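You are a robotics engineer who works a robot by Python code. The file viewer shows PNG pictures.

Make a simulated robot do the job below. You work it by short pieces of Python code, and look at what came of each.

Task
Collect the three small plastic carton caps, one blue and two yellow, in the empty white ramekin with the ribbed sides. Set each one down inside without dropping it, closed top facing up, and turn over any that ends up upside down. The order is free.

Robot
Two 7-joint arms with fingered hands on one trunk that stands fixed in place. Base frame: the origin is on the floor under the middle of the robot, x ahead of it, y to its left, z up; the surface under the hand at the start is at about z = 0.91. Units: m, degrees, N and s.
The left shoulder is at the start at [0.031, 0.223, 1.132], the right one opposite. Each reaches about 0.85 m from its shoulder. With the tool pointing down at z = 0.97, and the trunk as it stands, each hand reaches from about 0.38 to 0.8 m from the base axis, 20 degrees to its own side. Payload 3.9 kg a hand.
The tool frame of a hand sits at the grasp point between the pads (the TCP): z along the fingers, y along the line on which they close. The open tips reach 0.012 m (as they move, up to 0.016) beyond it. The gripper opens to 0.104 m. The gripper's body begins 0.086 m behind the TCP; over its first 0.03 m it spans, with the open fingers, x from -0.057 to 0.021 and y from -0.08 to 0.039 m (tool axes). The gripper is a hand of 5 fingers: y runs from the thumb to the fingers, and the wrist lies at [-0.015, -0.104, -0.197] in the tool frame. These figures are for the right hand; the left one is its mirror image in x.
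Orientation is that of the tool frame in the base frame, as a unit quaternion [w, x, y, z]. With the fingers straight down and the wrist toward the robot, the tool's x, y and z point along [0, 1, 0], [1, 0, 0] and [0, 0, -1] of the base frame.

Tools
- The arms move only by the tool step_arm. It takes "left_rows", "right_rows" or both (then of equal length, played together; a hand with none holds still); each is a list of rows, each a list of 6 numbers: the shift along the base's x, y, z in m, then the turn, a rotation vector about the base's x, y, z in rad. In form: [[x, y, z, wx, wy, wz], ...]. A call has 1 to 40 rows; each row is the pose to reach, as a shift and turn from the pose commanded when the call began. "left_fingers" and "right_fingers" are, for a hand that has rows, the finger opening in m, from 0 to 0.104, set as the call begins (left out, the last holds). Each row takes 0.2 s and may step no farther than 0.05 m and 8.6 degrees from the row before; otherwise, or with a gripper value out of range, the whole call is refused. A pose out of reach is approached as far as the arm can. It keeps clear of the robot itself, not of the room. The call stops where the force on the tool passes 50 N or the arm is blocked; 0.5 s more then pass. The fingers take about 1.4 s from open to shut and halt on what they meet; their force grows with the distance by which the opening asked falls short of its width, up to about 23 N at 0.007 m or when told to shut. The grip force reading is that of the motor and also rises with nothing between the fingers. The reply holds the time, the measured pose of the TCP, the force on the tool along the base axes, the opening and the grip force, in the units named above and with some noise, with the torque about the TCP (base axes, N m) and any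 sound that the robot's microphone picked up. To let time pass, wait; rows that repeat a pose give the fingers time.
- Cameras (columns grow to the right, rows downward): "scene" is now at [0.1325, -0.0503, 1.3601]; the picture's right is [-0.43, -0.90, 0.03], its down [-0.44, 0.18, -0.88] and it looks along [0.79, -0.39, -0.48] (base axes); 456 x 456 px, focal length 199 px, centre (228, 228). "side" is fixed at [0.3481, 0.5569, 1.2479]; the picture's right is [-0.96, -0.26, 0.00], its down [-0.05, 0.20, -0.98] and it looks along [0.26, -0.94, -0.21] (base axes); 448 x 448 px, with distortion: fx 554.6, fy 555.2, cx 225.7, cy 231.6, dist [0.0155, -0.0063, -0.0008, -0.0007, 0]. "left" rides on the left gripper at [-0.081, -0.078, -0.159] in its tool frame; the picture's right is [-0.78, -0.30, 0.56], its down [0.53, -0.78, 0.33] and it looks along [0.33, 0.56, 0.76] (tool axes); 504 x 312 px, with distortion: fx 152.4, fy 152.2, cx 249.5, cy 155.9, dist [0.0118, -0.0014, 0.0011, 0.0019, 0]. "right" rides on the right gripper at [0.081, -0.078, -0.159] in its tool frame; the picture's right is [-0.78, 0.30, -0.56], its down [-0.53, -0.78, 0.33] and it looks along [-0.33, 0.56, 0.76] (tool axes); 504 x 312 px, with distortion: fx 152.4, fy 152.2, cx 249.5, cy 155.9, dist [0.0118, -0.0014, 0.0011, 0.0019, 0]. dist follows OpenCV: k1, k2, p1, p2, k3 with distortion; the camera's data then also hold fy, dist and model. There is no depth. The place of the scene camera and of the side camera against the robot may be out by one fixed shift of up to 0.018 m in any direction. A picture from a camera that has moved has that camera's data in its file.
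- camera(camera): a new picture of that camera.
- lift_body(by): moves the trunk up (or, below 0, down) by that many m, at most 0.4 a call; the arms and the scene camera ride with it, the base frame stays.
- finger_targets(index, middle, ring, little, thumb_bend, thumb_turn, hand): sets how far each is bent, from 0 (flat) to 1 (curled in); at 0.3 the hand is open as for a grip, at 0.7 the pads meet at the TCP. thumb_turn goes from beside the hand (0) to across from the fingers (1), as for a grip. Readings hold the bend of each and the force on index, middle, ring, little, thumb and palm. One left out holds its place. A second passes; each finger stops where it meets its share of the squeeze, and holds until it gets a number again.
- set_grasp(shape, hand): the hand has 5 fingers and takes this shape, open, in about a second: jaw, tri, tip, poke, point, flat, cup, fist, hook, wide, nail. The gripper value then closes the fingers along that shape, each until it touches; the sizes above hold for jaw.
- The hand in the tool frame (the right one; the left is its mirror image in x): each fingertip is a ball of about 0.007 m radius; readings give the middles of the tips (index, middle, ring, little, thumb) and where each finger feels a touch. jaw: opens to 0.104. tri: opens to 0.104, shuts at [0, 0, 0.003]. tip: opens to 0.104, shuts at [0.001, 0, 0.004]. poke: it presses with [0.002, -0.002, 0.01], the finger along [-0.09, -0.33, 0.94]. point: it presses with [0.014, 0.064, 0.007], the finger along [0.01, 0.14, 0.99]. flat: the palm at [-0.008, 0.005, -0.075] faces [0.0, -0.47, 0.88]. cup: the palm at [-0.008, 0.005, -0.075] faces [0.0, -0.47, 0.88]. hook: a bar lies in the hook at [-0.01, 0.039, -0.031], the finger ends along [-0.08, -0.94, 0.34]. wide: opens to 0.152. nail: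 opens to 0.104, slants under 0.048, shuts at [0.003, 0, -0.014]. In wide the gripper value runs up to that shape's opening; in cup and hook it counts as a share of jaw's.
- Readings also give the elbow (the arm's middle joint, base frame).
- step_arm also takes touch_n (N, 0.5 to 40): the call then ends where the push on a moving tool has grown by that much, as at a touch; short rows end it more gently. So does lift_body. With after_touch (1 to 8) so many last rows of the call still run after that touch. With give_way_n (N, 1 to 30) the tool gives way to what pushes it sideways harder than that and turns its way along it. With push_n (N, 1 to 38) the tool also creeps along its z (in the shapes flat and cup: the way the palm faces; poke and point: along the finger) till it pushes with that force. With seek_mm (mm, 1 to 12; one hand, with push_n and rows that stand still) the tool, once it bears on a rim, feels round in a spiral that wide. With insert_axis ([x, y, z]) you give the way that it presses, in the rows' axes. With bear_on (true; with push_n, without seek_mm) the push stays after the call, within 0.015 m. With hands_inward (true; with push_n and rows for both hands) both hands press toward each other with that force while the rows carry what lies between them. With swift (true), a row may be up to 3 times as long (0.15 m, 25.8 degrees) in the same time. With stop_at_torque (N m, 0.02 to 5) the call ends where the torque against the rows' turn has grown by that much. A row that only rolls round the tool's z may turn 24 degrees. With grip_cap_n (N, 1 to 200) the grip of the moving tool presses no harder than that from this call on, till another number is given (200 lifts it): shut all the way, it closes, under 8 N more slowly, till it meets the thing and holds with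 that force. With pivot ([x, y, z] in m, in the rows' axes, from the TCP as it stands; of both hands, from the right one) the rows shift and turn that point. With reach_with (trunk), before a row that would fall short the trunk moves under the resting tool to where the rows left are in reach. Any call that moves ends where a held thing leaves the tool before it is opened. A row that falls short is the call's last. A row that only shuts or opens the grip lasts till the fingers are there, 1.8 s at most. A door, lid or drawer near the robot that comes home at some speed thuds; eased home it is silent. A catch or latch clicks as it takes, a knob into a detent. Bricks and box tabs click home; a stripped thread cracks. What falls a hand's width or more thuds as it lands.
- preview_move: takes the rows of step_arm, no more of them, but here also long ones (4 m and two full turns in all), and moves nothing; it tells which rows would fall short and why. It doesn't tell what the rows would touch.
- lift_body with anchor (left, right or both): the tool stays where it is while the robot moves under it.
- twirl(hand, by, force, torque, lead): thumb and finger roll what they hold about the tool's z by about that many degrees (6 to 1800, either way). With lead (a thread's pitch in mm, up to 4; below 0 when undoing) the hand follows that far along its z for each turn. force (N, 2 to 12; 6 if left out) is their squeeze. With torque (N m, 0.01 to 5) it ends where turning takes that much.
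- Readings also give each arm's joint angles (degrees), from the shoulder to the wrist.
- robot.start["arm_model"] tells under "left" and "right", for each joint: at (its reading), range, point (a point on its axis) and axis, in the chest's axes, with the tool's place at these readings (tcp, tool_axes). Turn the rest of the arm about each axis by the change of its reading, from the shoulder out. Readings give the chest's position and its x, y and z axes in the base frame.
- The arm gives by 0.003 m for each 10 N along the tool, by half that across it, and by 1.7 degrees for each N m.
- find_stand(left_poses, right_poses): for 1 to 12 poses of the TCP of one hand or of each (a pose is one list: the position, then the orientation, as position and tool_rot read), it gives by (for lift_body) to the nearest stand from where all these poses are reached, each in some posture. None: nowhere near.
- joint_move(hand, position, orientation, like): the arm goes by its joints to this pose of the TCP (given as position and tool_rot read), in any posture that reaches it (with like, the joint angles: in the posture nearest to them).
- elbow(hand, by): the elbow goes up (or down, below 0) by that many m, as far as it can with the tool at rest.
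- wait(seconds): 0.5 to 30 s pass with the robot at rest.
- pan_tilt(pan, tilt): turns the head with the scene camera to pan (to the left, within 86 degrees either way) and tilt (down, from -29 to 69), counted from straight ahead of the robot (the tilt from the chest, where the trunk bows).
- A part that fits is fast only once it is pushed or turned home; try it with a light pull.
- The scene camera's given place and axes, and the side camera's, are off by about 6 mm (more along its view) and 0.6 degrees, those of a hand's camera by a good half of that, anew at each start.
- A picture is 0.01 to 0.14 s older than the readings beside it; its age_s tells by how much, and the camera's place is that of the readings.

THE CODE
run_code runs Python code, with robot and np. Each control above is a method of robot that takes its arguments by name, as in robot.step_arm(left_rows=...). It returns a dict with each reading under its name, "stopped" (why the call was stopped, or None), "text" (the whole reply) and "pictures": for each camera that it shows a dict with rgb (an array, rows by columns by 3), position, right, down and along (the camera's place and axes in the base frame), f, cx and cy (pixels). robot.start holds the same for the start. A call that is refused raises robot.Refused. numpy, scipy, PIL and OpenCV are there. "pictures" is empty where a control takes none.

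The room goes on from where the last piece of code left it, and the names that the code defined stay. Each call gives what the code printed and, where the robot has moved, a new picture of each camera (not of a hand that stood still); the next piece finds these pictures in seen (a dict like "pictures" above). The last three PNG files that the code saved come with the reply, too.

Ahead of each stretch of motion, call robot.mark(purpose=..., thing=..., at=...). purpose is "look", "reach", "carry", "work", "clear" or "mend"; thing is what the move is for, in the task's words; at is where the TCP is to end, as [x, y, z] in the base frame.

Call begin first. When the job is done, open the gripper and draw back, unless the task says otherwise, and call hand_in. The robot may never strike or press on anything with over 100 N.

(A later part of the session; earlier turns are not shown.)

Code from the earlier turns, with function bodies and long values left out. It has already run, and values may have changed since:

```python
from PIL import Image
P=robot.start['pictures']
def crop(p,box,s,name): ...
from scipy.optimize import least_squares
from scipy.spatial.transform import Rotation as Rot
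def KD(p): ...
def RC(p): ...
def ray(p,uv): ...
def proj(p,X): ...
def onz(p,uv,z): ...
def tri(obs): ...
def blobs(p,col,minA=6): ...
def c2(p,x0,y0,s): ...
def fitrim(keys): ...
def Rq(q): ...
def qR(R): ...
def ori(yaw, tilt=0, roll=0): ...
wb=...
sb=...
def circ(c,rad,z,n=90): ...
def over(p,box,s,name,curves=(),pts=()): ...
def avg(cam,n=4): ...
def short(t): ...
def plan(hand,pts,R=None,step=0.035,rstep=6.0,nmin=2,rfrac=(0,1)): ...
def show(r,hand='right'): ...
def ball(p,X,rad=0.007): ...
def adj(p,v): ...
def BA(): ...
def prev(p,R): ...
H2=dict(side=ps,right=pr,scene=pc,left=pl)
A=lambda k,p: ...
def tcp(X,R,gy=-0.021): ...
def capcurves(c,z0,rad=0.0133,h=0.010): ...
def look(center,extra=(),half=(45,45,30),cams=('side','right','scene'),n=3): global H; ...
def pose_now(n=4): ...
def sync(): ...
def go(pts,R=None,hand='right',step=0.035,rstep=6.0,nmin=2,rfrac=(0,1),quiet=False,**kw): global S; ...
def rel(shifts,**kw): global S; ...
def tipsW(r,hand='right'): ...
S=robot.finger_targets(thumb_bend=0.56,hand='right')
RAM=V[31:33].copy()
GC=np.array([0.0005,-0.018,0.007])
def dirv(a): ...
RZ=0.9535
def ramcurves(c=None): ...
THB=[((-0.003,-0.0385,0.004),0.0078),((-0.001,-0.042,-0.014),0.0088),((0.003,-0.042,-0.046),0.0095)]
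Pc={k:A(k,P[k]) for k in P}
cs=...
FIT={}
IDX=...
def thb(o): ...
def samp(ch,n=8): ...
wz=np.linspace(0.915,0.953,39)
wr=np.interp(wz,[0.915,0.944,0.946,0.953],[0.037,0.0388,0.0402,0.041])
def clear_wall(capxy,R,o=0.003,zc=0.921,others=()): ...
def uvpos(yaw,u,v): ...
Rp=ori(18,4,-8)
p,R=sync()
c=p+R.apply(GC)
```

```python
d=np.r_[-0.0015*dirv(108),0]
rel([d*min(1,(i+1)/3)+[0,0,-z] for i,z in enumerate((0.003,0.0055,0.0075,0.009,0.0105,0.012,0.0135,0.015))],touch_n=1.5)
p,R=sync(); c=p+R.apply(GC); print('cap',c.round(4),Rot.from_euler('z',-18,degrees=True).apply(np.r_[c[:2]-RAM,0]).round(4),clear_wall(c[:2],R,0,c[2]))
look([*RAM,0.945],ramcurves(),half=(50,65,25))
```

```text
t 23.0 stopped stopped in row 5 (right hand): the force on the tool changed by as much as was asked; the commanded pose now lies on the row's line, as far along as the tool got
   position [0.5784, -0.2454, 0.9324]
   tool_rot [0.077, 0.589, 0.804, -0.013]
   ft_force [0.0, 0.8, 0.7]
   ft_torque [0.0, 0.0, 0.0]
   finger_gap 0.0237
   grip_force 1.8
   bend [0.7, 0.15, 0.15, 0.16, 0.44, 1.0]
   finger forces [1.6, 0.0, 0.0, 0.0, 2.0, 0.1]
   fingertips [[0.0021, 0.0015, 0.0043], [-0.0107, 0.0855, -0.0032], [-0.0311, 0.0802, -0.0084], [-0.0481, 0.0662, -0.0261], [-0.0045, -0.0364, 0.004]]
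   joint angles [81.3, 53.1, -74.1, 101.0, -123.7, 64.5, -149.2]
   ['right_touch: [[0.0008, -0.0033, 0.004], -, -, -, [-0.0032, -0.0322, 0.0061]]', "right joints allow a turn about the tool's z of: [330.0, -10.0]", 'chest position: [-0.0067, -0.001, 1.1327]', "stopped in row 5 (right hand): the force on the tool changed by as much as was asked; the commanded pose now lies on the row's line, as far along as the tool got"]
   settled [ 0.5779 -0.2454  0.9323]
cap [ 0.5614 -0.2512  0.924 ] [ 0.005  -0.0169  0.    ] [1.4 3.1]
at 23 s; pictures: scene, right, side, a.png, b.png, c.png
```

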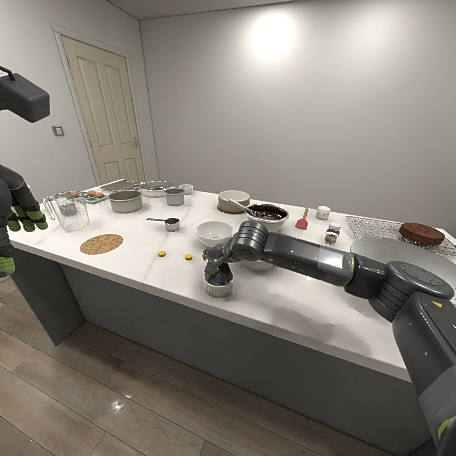

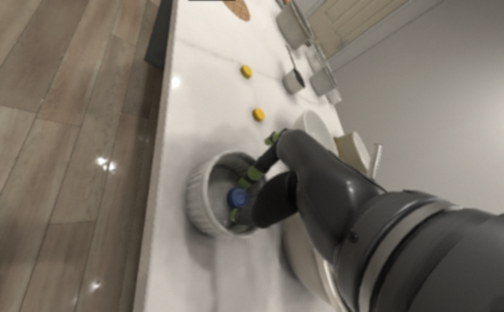

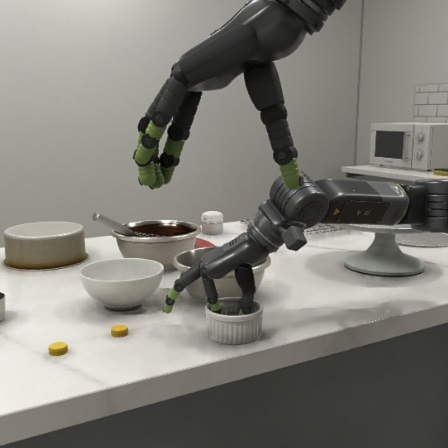

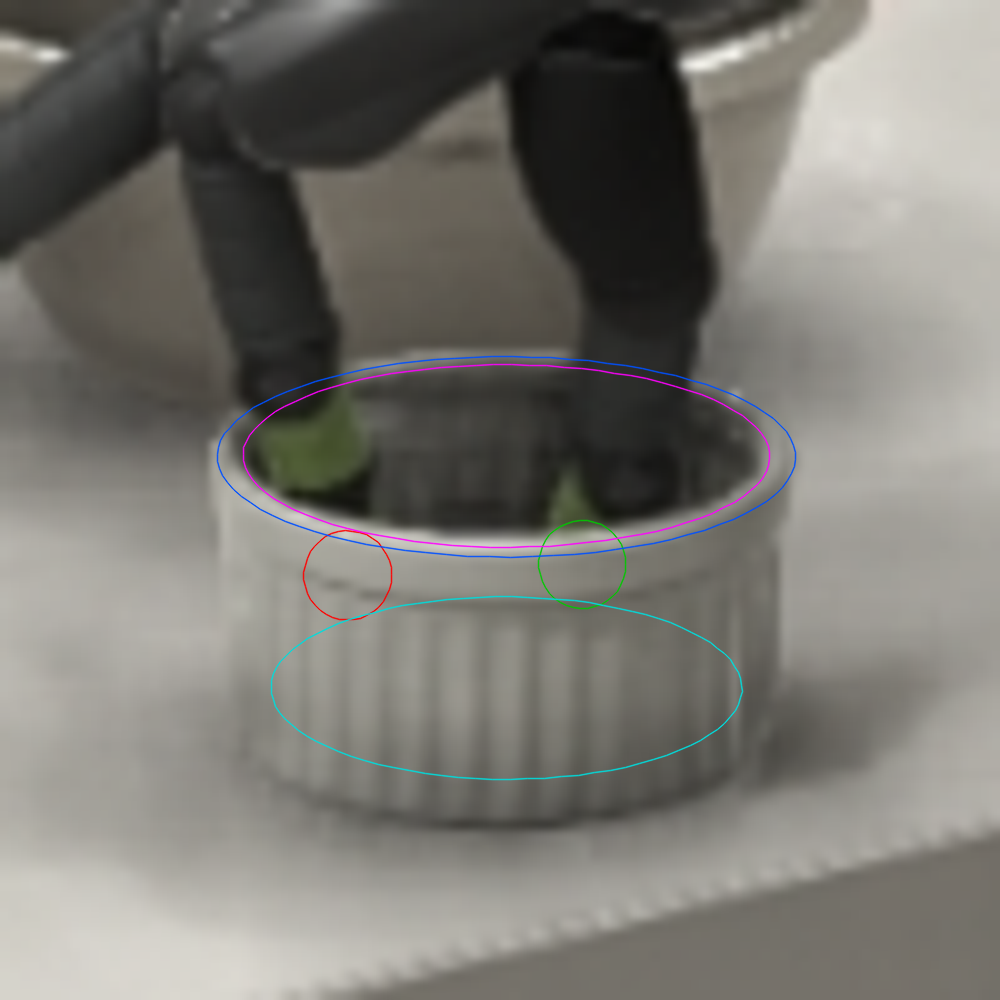

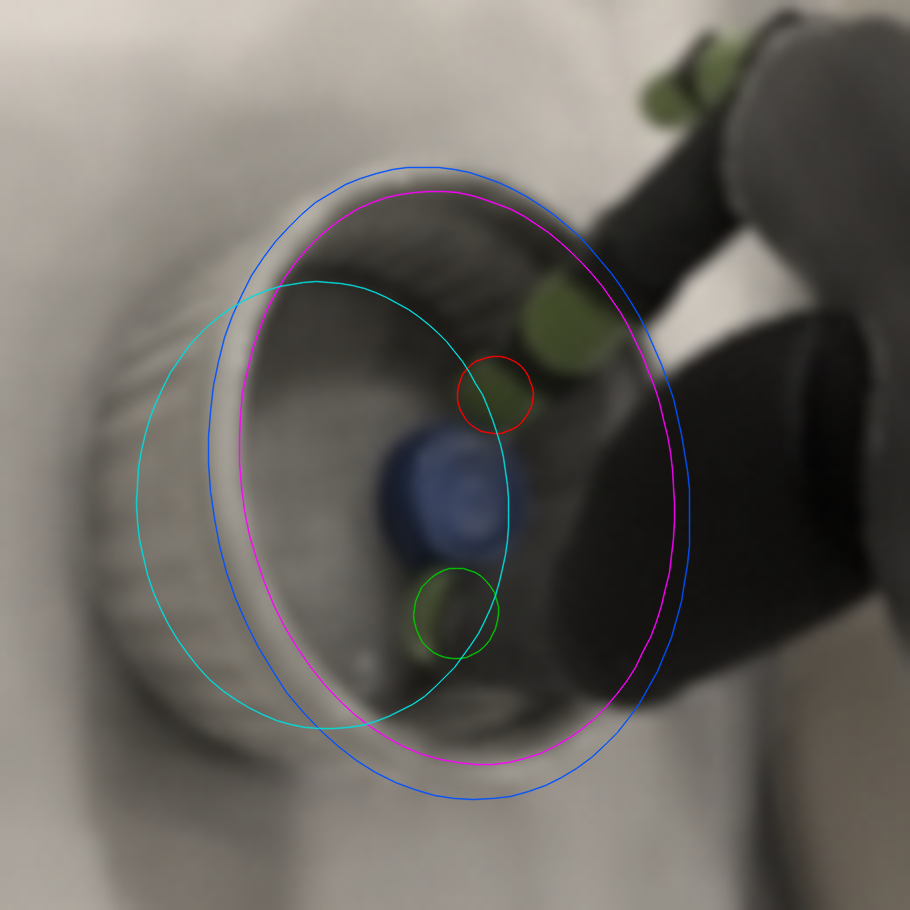

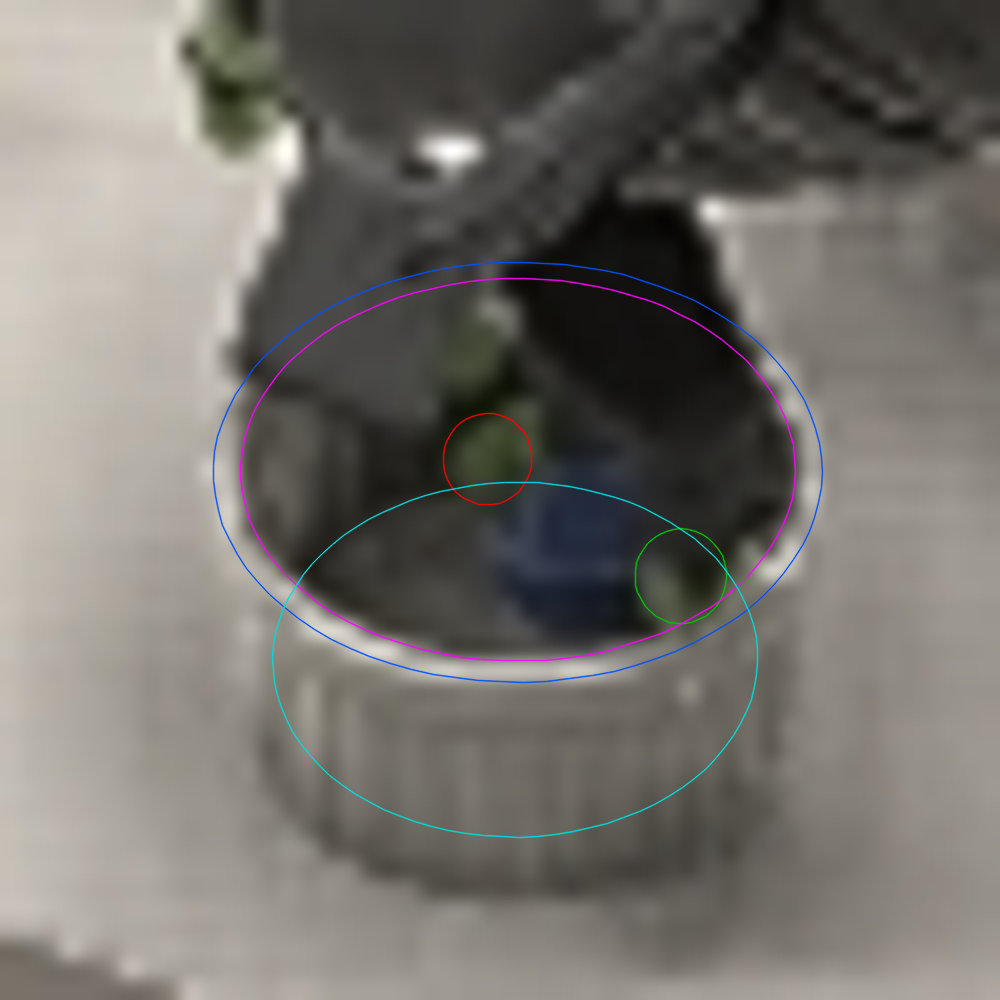

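```python
rel([[0,0,-0.001],[0,0,-0.002],[0,0,-0.003],[0,0,-0.003]],touch_n=3.0)
p,R=sync(); c=p+R.apply(GC); print('cap',c.round(4),Rot.from_euler('z',-18,degrees=True).apply(np.r_[c[:2]-RAM,0]).round(4),clear_wall(c[:2],R,0,c[2]))
look([*RAM,0.94],ramcurves(),half=(50,25),cams=('right','scene'))
```

```text
t 24.4 stopped stopped in row 4 (right hand): the force on the tool changed by as much as was asked; the commanded pose now lies on the row's line, as far along as the tool got
   position [0.578, -0.2458, 0.9324]
   tool_rot [0.077, 0.589, 0.804, -0.012]
   ft_force [0.2, -0.2, 1.2]
   ft_torque [0.01, -0.02, 0.03]
   finger_gap 0.0235
   grip_force 2.3
   bend [0.71, 0.15, 0.15, 0.16, 0.53, 1.0]
   finger forces [2.7, 0.0, 0.0, 0.1, 2.0, 0.0]
   fingertips [[0.0021, 0.0029, 0.0027], [-0.0107, 0.0855, -0.0032], [-0.0311, 0.0802, -0.0084], [-0.0473, 0.0658, -0.0266], [-0.0045, -0.0364, 0.004]]
   joint angles [81.2, 53.3, -74.0, 101.1, -123.8, 64.4, -149.2]
   ['right_touch: [[0.0009, -0.0043, 0.0024], -, -, -, [-0.0024, -0.0325, 0.0054]]', "right joints allow a turn about the tool's z of: [320.0, -10.0]", 'chest position: [-0.0069, -0.001, 1.1326]', "stopped in row 4 (right hand): the force on the tool changed by as much as was asked; the commanded pose now lies on the row's line, as far along as the tool got"]
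   settled [ 0.5771 -0.2473  0.9324]
cap [ 0.5607 -0.2531  0.924 ] [ 0.0038 -0.0185  0.    ] [2.1 1.1]
at 24 s; pictures: scene, side, a.png, b.png
```

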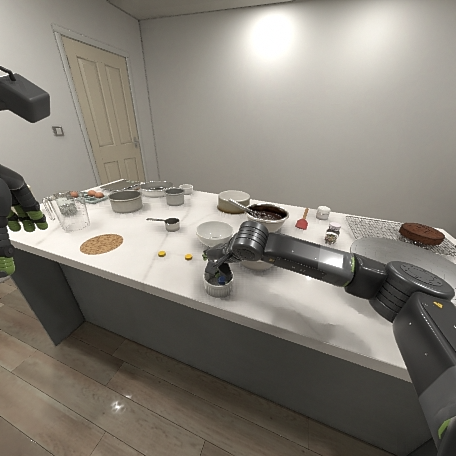

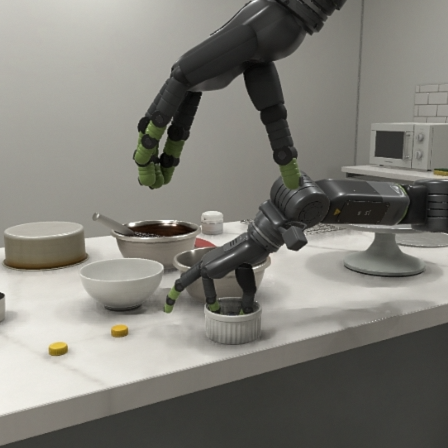

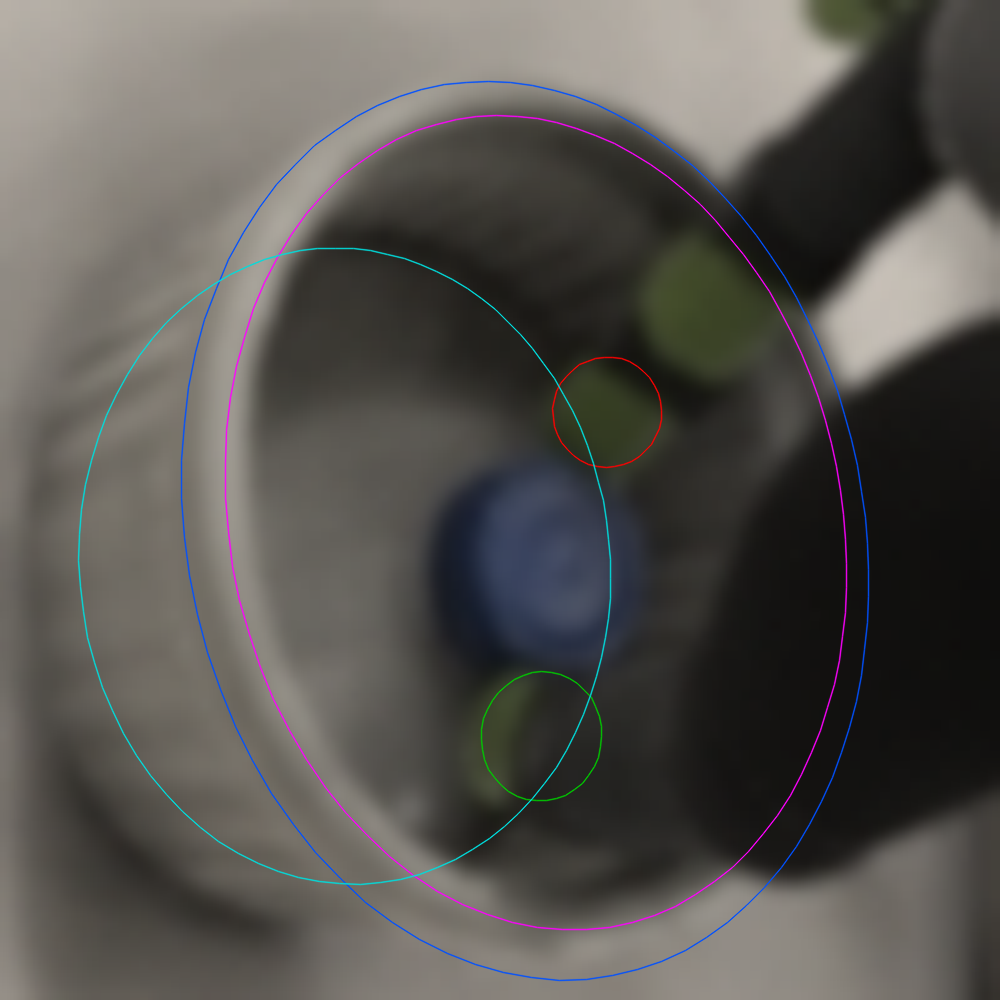

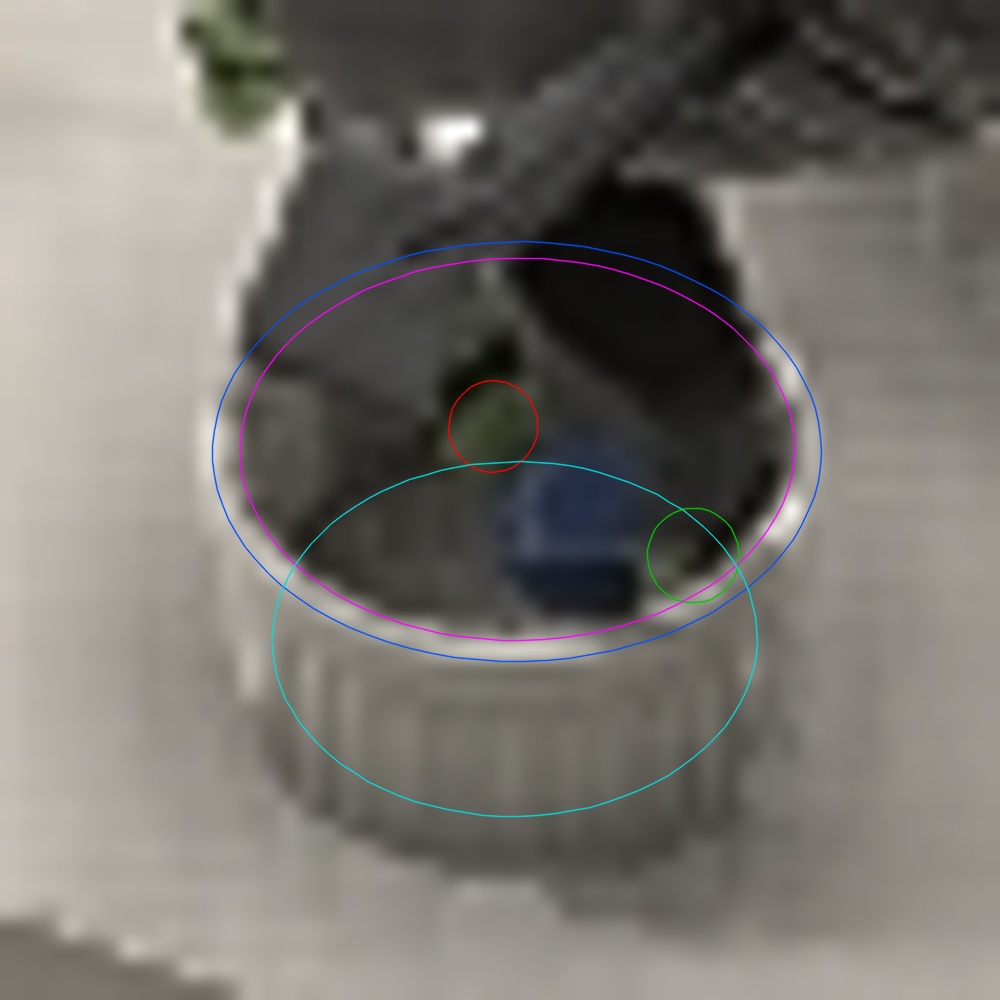

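```python
ps=avg('side',4)
def two(pa,pb,box,s,name):
    ims=[Image.fromarray(q['rgb']).crop(box).resize(((box[2]-box[0])*s,(box[3]-box[1])*s),Image.BICUBIC) for q in (pa,pb)]
    W=Image.new('RGB',(ims[0].width*2,ims[0].height)); W.paste(ims[0],(0,0)); W.paste(ims[1],(ims[0].width,0)); W.save(name)
two(H2['side'],ps,(195,280,275,355),9,'a.png')
q=A('side',ps); over(q,(195,280,275,355),13,'b.png',[circ(RAM,.045,RZ),circ(RAM,.040,0.909)])
q=A('side',H2['side']); over(q,(195,280,275,355),13,'c.png',[circ(RAM,.045,RZ),circ(RAM,.040,0.909)])
```

```text
at 24 s; pictures: a.png, b.png, c.png
```

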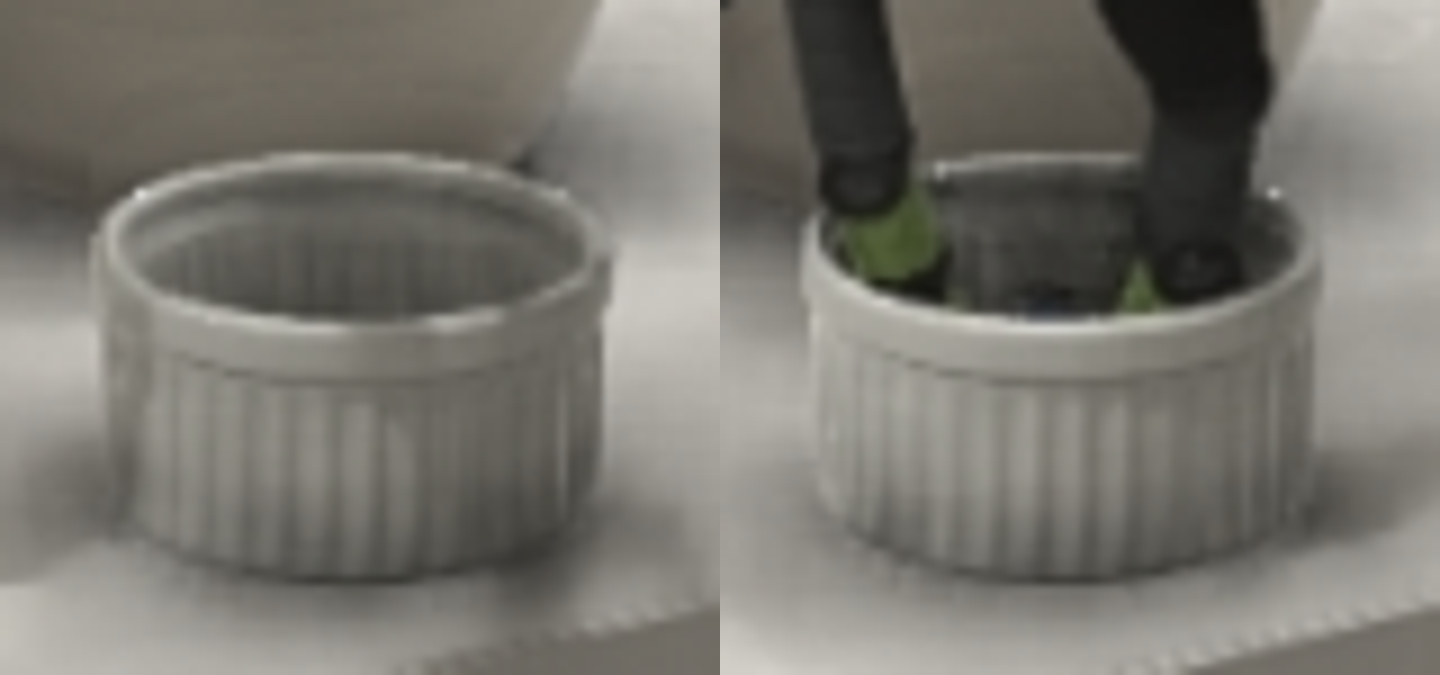

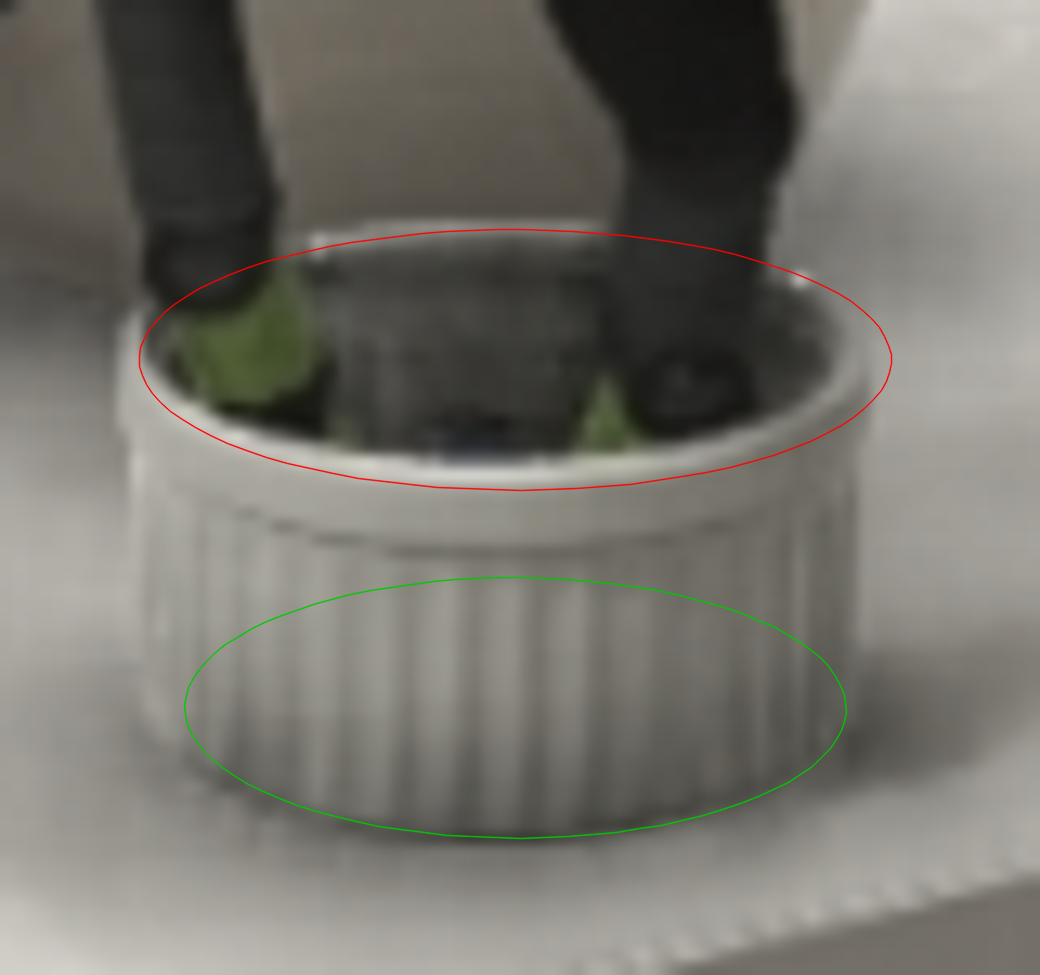

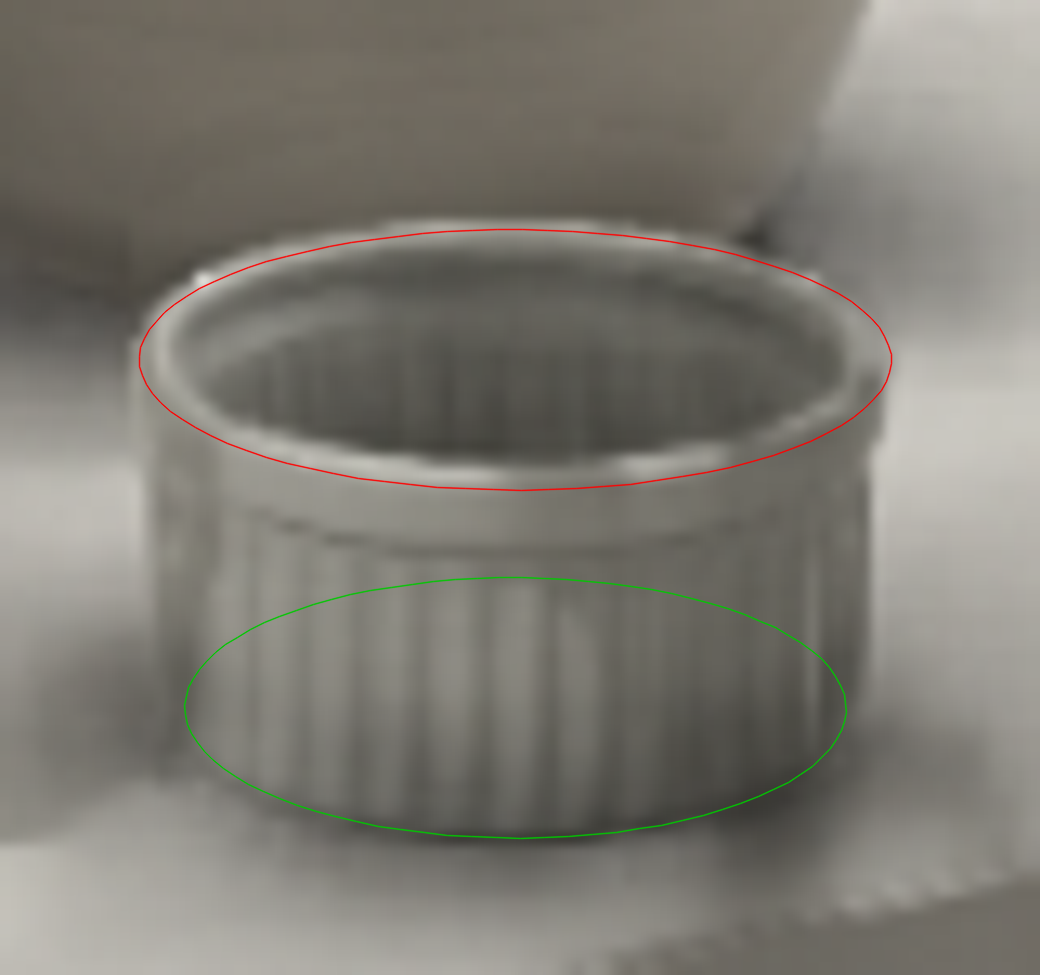

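```python
d=np.r_[-0.0007*dirv(18),0]
rel([d+[0,0,-0.0008],d+[0,0,-0.0015],d+[0,0,-0.0015],d+[0,0,-0.0015]])
```

```text
t 25.6 stopped stopped in row 4 (right hand): the held thing left the tool; the commanded pose is now the measured one
   position [0.5775, -0.2472, 0.9327]
   tool_rot [0.077, 0.589, 0.804, -0.012]
   ft_force [-0.5, 0.9, 1.2]
   ft_torque [-0.01, 0.05, 0.0]
   finger_gap 0.0235
   grip_force 1.7
   bend [0.71, 0.15, 0.15, 0.16, 0.53, 1.0]
   finger forces [1.6, 0.1, 0.1, 0.0, 2.2, 0.0]
   fingertips [[0.001, 0.0031, 0.0042], [-0.0107, 0.0855, -0.0032], [-0.0311, 0.0802, -0.0084], [-0.0477, 0.0659, -0.0252], [-0.0039, -0.0353, 0.0044]]
   joint angles [81.2, 53.4, -74.0, 101.4, -123.8, 64.5, -149.0]
   ['right_mean force: [0.45, 0.07, 0.78]', 'right_touch: [[0.0012, -0.0029, 0.0033], -, -, -, [-0.002, -0.0323, 0.0059]]', "right joints allow a turn about the tool's z of: [330.0, -10.0]", 'chest position: [-0.0068, -0.001, 1.1327]', 'stopped in row 4 (right hand): the held thing left the tool; the commanded pose is now the measured one']
   settled [ 0.5757 -0.2469  0.9323]
at 26 s; pictures: scene, side
```

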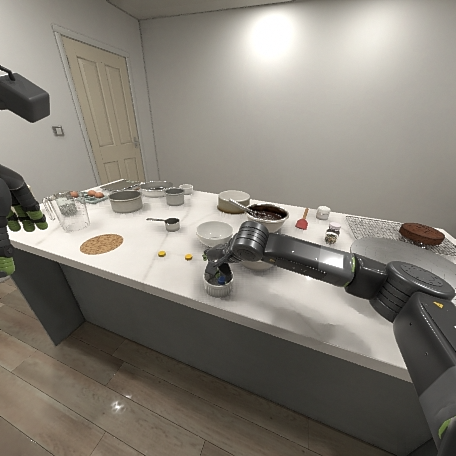

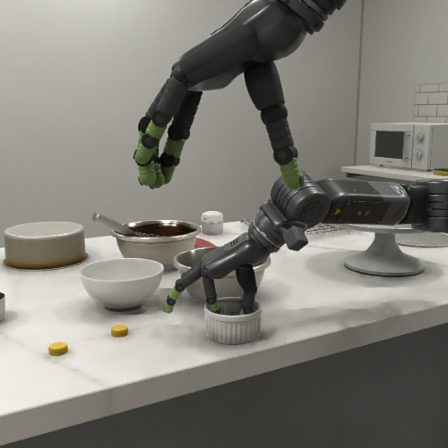

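```python
Hold=dict(H)
p,R=sync(); c=p+R.apply(GC); print(c.round(4))
pr=avg('right',6); pc=avg('scene',6); pl=avg('left',6)
def bright(q,g=0.6):
    q=dict(q); q['rgb']=(255*(q['rgb']/255.)**g).astype(np.uint8); return q
two(bright(Hold['right']),bright(pr),(205,165,270,235),11,'a.png')
two(bright(Hold['scene']),bright(pc),(200,260,240,300),18,'b.png')
crop(bright(pl),(390,50,500,140),9,'c.png')
```

```text
[ 0.5592 -0.2526  0.924 ]
at 26 s; pictures: a.png, b.png, c.png
```

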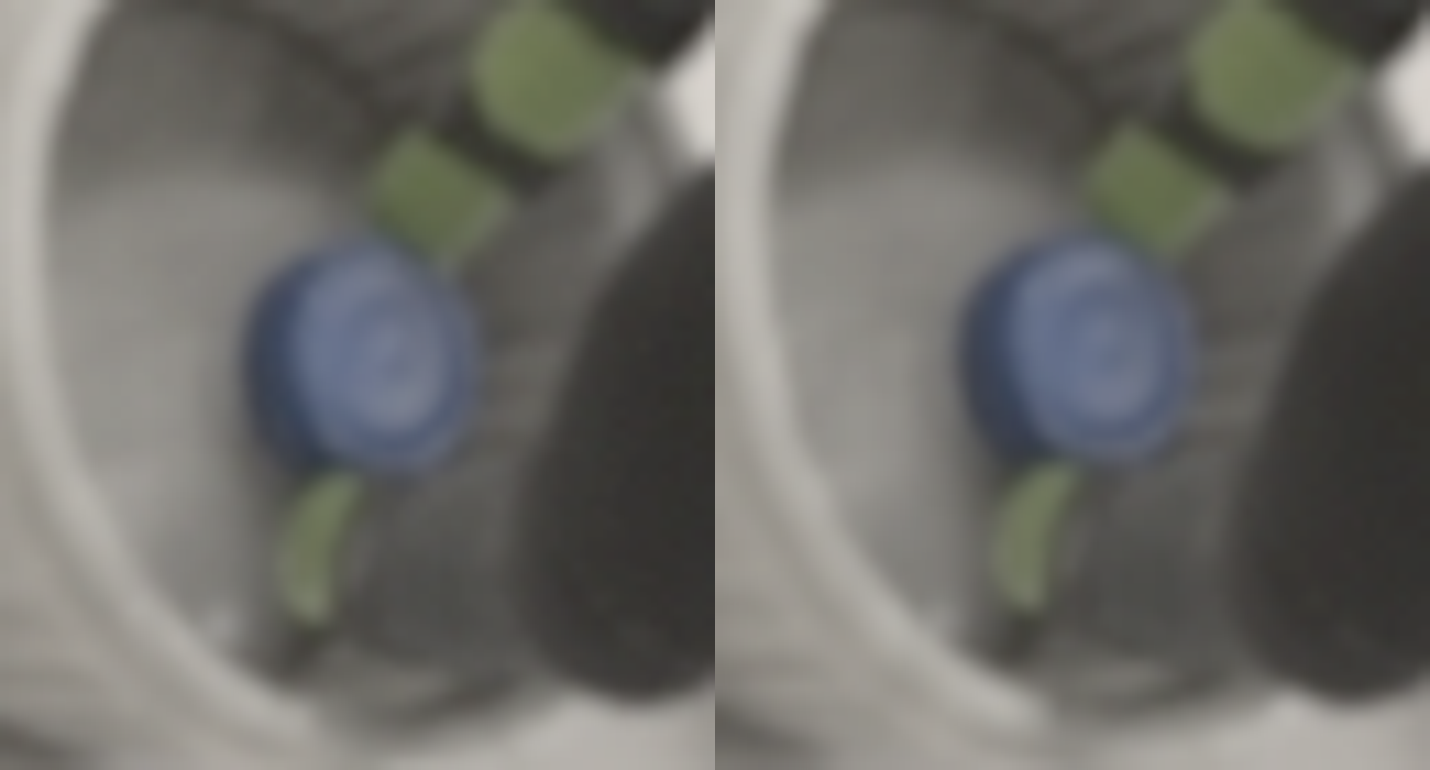

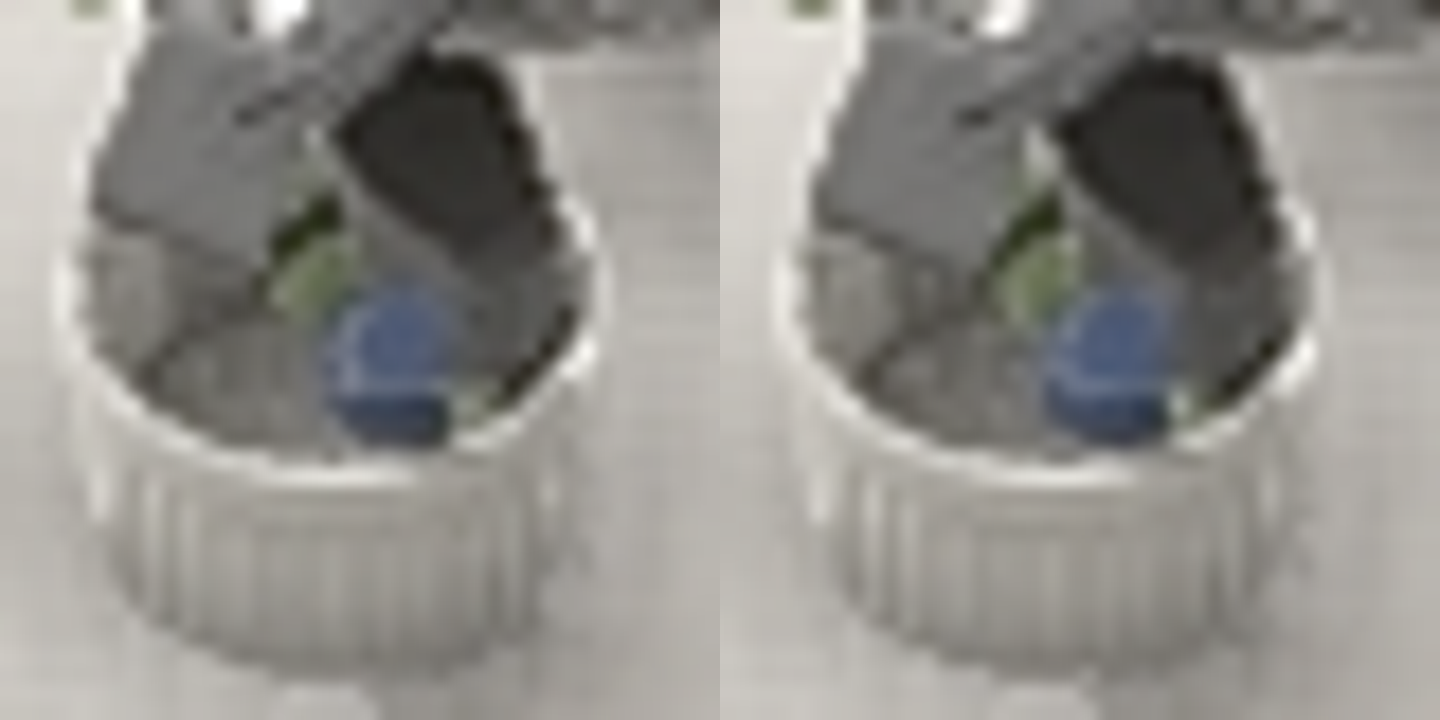

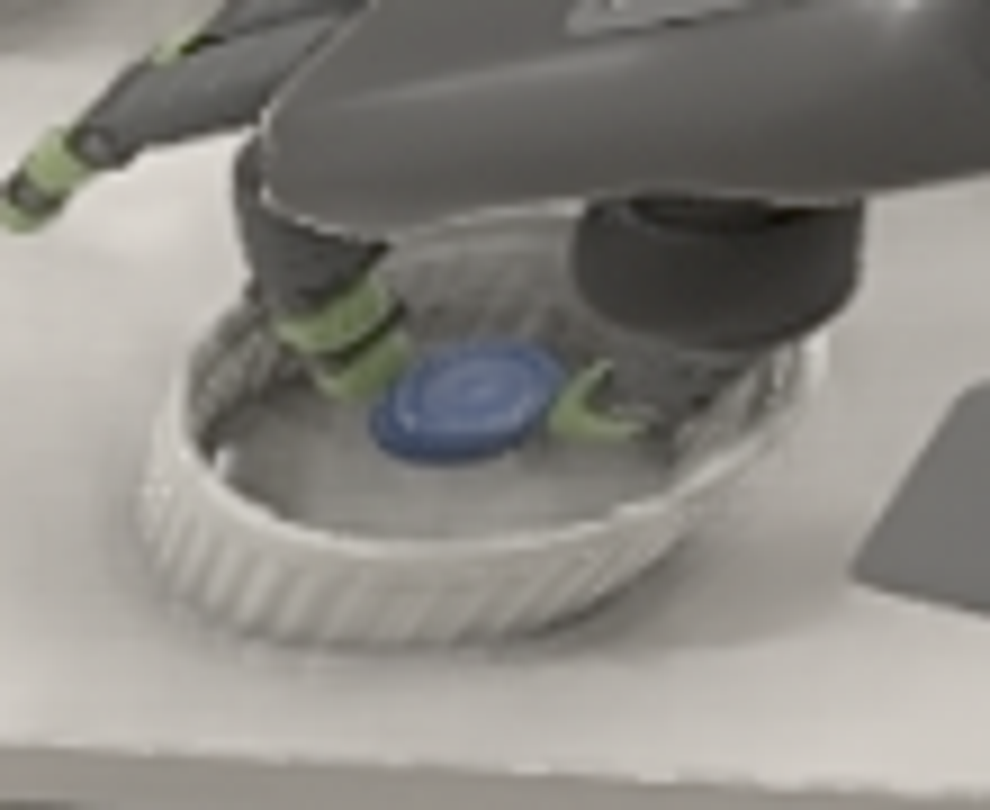

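```python
robot.mark(purpose="clear",thing="blue carton cap",at=[0.575,-0.245,0.985])
S=robot.finger_targets(thumb_bend=0.435,hand='right'); show(S)
ff=S['right_finger forces']
if S['right_finger_gap']>0.026 and ff[0]<0.8:
    d=np.r_[-0.001*dirv(18),0]; e=np.r_[0.004*dirv(108),0]
    rel([d*0.7+[0,0,0.002],d+[0,0,0.007],d+e*0.4+[0,0,0.016],d+e+[0,0,0.03],d+e+[0,0,0.045],d+e+[0,0,0.055]])
look([*RAM,0.94],ramcurves(),half=(55,25,55),cams=('right','scene','left'))
```

```text
t 26.9 stopped None
   position [0.5783, -0.2466, 0.9339]
   tool_rot [0.077, 0.59, 0.804, -0.011]
   ft_force [0.8, 0.4, 1.7]
   ft_torque [0.05, -0.06, 0.01]
   finger_gap 0.0312
   grip_force 4.9
   bend [0.72, 0.15, 0.15, 0.16, 0.36, 0.99]
   finger forces [4.3, 0.0, 0.0, 0.0, 5.4, 0.0]
   fingertips [[0.0041, -0.0004, 0.0023], [-0.0107, 0.0855, -0.0032], [-0.0311, 0.0802, -0.0084], [-0.0477, 0.0659, -0.0252], [-0.005, -0.0471, 0.0025]]
   joint angles [81.1, 53.4, -74.0, 101.4, -123.9, 64.3, -148.9]
   ['right_mean force: [0.4, 0.55, 0.87]', 'right_touch: [[0.0047, 0.0201, -0.0221], -, -, -, [-0.0109, -0.0519, 0.0052]]', 'chest position: [-0.0068, -0.0009, 1.1327]']
at 27 s; pictures: scene, right, side, a.png, b.png, c.png
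```

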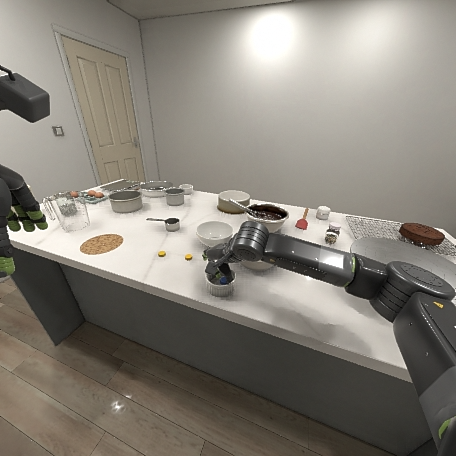

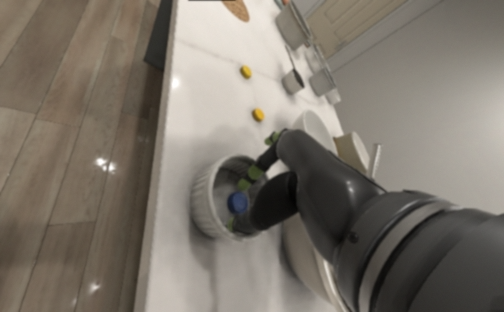

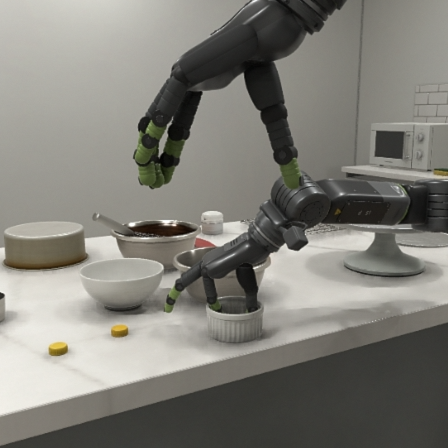

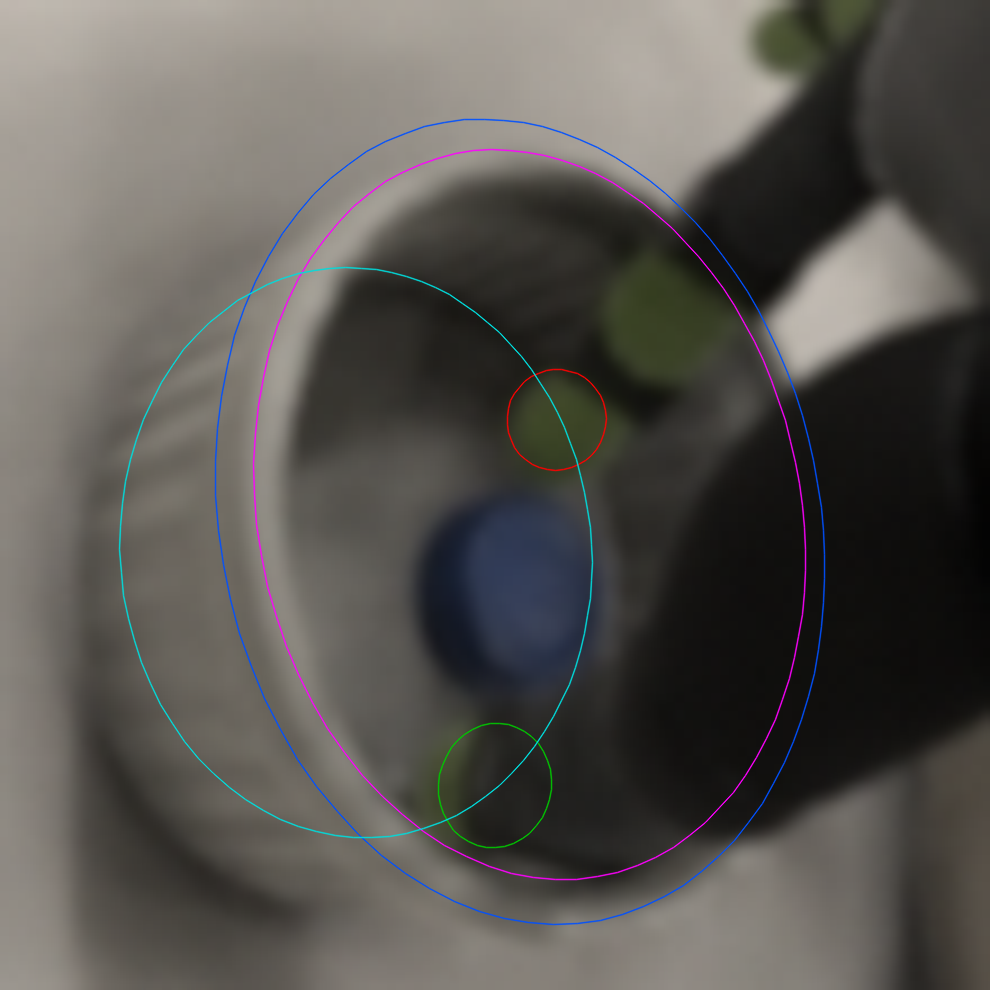

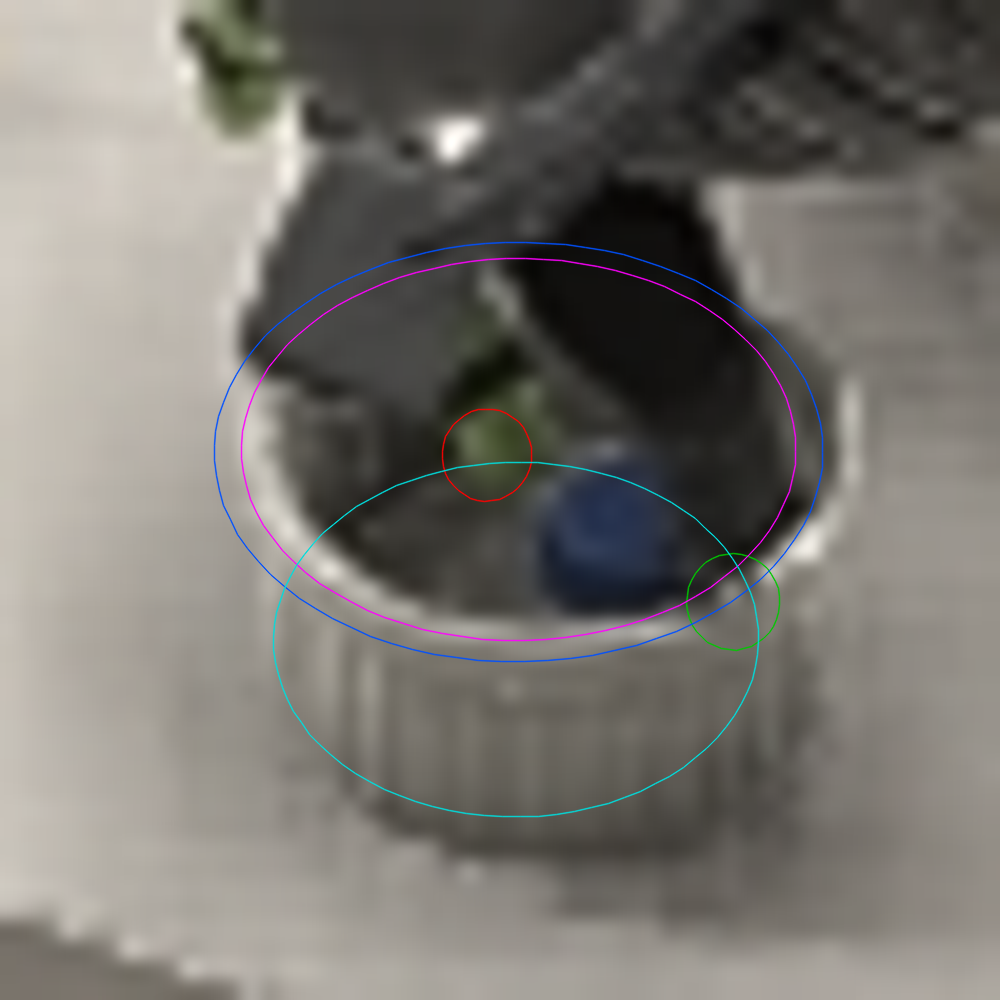

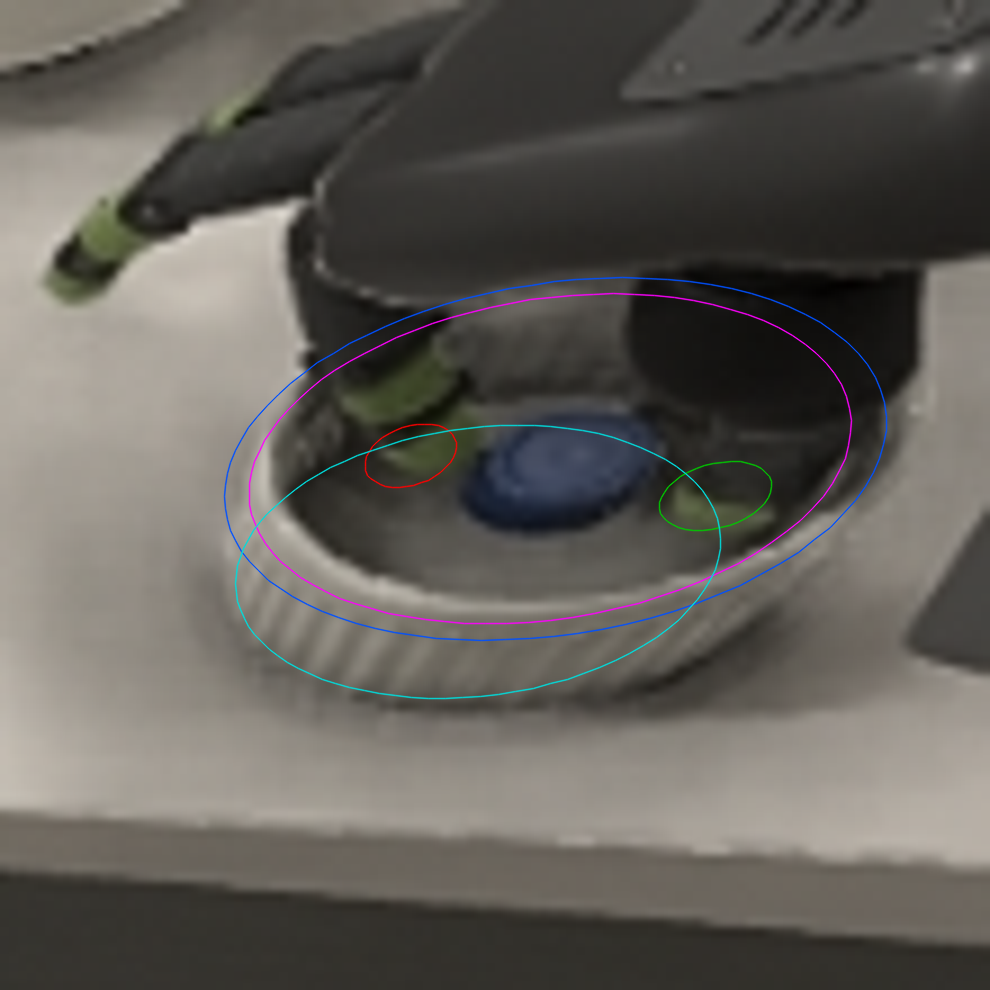

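```python
S=robot.wait(seconds=0.6); show(S)
```

```text
t 27.6 stopped None
   position [0.5782, -0.2463, 0.934]
   tool_rot [0.077, 0.59, 0.804, -0.011]
   ft_force [1.2, 0.9, 1.5]
   ft_torque [0.09, -0.1, -0.04]
   finger_gap 0.0312
   grip_force 4.3
   bend [0.72, 0.15, 0.15, 0.16, 0.36, 0.99]
   finger forces [3.8, 0.0, 0.0, 0.0, 5.2, 0.0]
   fingertips [[0.0041, -0.0004, 0.0023], [-0.0107, 0.0855, -0.0032], [-0.0311, 0.0802, -0.0084], [-0.0477, 0.0659, -0.0252], [-0.005, -0.0471, 0.0025]]
   joint angles [81.1, 53.4, -73.9, 101.4, -123.9, 64.3, -148.9]
   ['right_mean force: [0.93, 0.72, 1.26]', 'right_touch: [[0.0051, 0.0201, -0.0212], -, -, -, [-0.011, -0.053, 0.006]]', 'chest position: [-0.0068, -0.0008, 1.1327]']
at 28 s; pictures: scene, side
```

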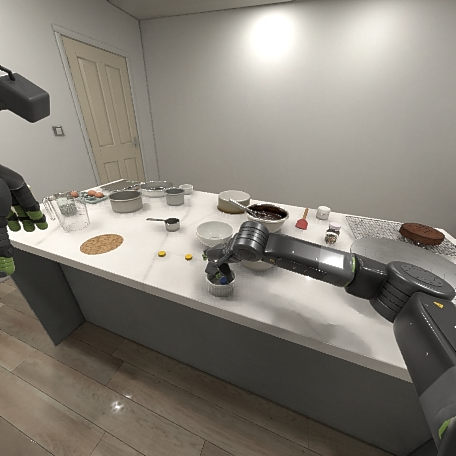

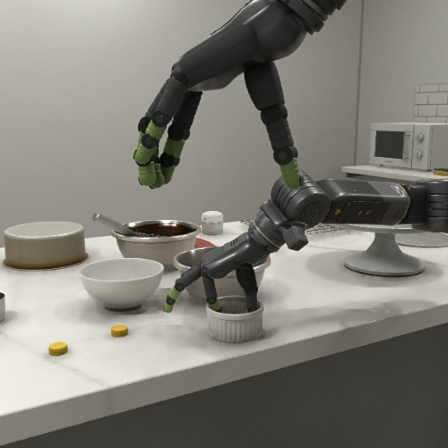

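```python
robot.mark(purpose="mend",thing="ramekin",at=[0.578,-0.246,0.934])
S=robot.finger_targets(thumb_bend=0.445,hand='right'); show(S)
look([*RAM,0.94],ramcurves(),half=(55,50),cams=('right','side'))
```

```text
t 28.4 stopped None
   position [0.5781, -0.2466, 0.9339]
   tool_rot [0.077, 0.59, 0.804, -0.012]
   ft_force [0.1, 0.0, 0.2]
   ft_torque [0.06, -0.07, -0.02]
   finger_gap 0.0274
   grip_force 2.9
   bend [0.72, 0.15, 0.15, 0.16, 0.42, 0.98]
   finger forces [3.4, 0.0, 0.0, 0.0, 2.9, 0.1]
   fingertips [[0.0031, -0.0025, 0.0021], [-0.0107, 0.0855, -0.0032], [-0.0311, 0.0802, -0.0084], [-0.0477, 0.0659, -0.0252], [-0.0031, -0.0439, 0.0029]]
   joint angles [81.2, 53.4, -74.0, 101.4, -123.9, 64.4, -149.0]
   ['right_mean force: [0.23, 0.64, 1.75]', 'right_touch: [[0.005, 0.0199, -0.0214], -, -, -, [-0.0049, -0.056, -0.0177]]', 'chest position: [-0.0068, -0.0009, 1.1327]']
at 28 s; pictures: scene, right, side, a.png, b.png
```

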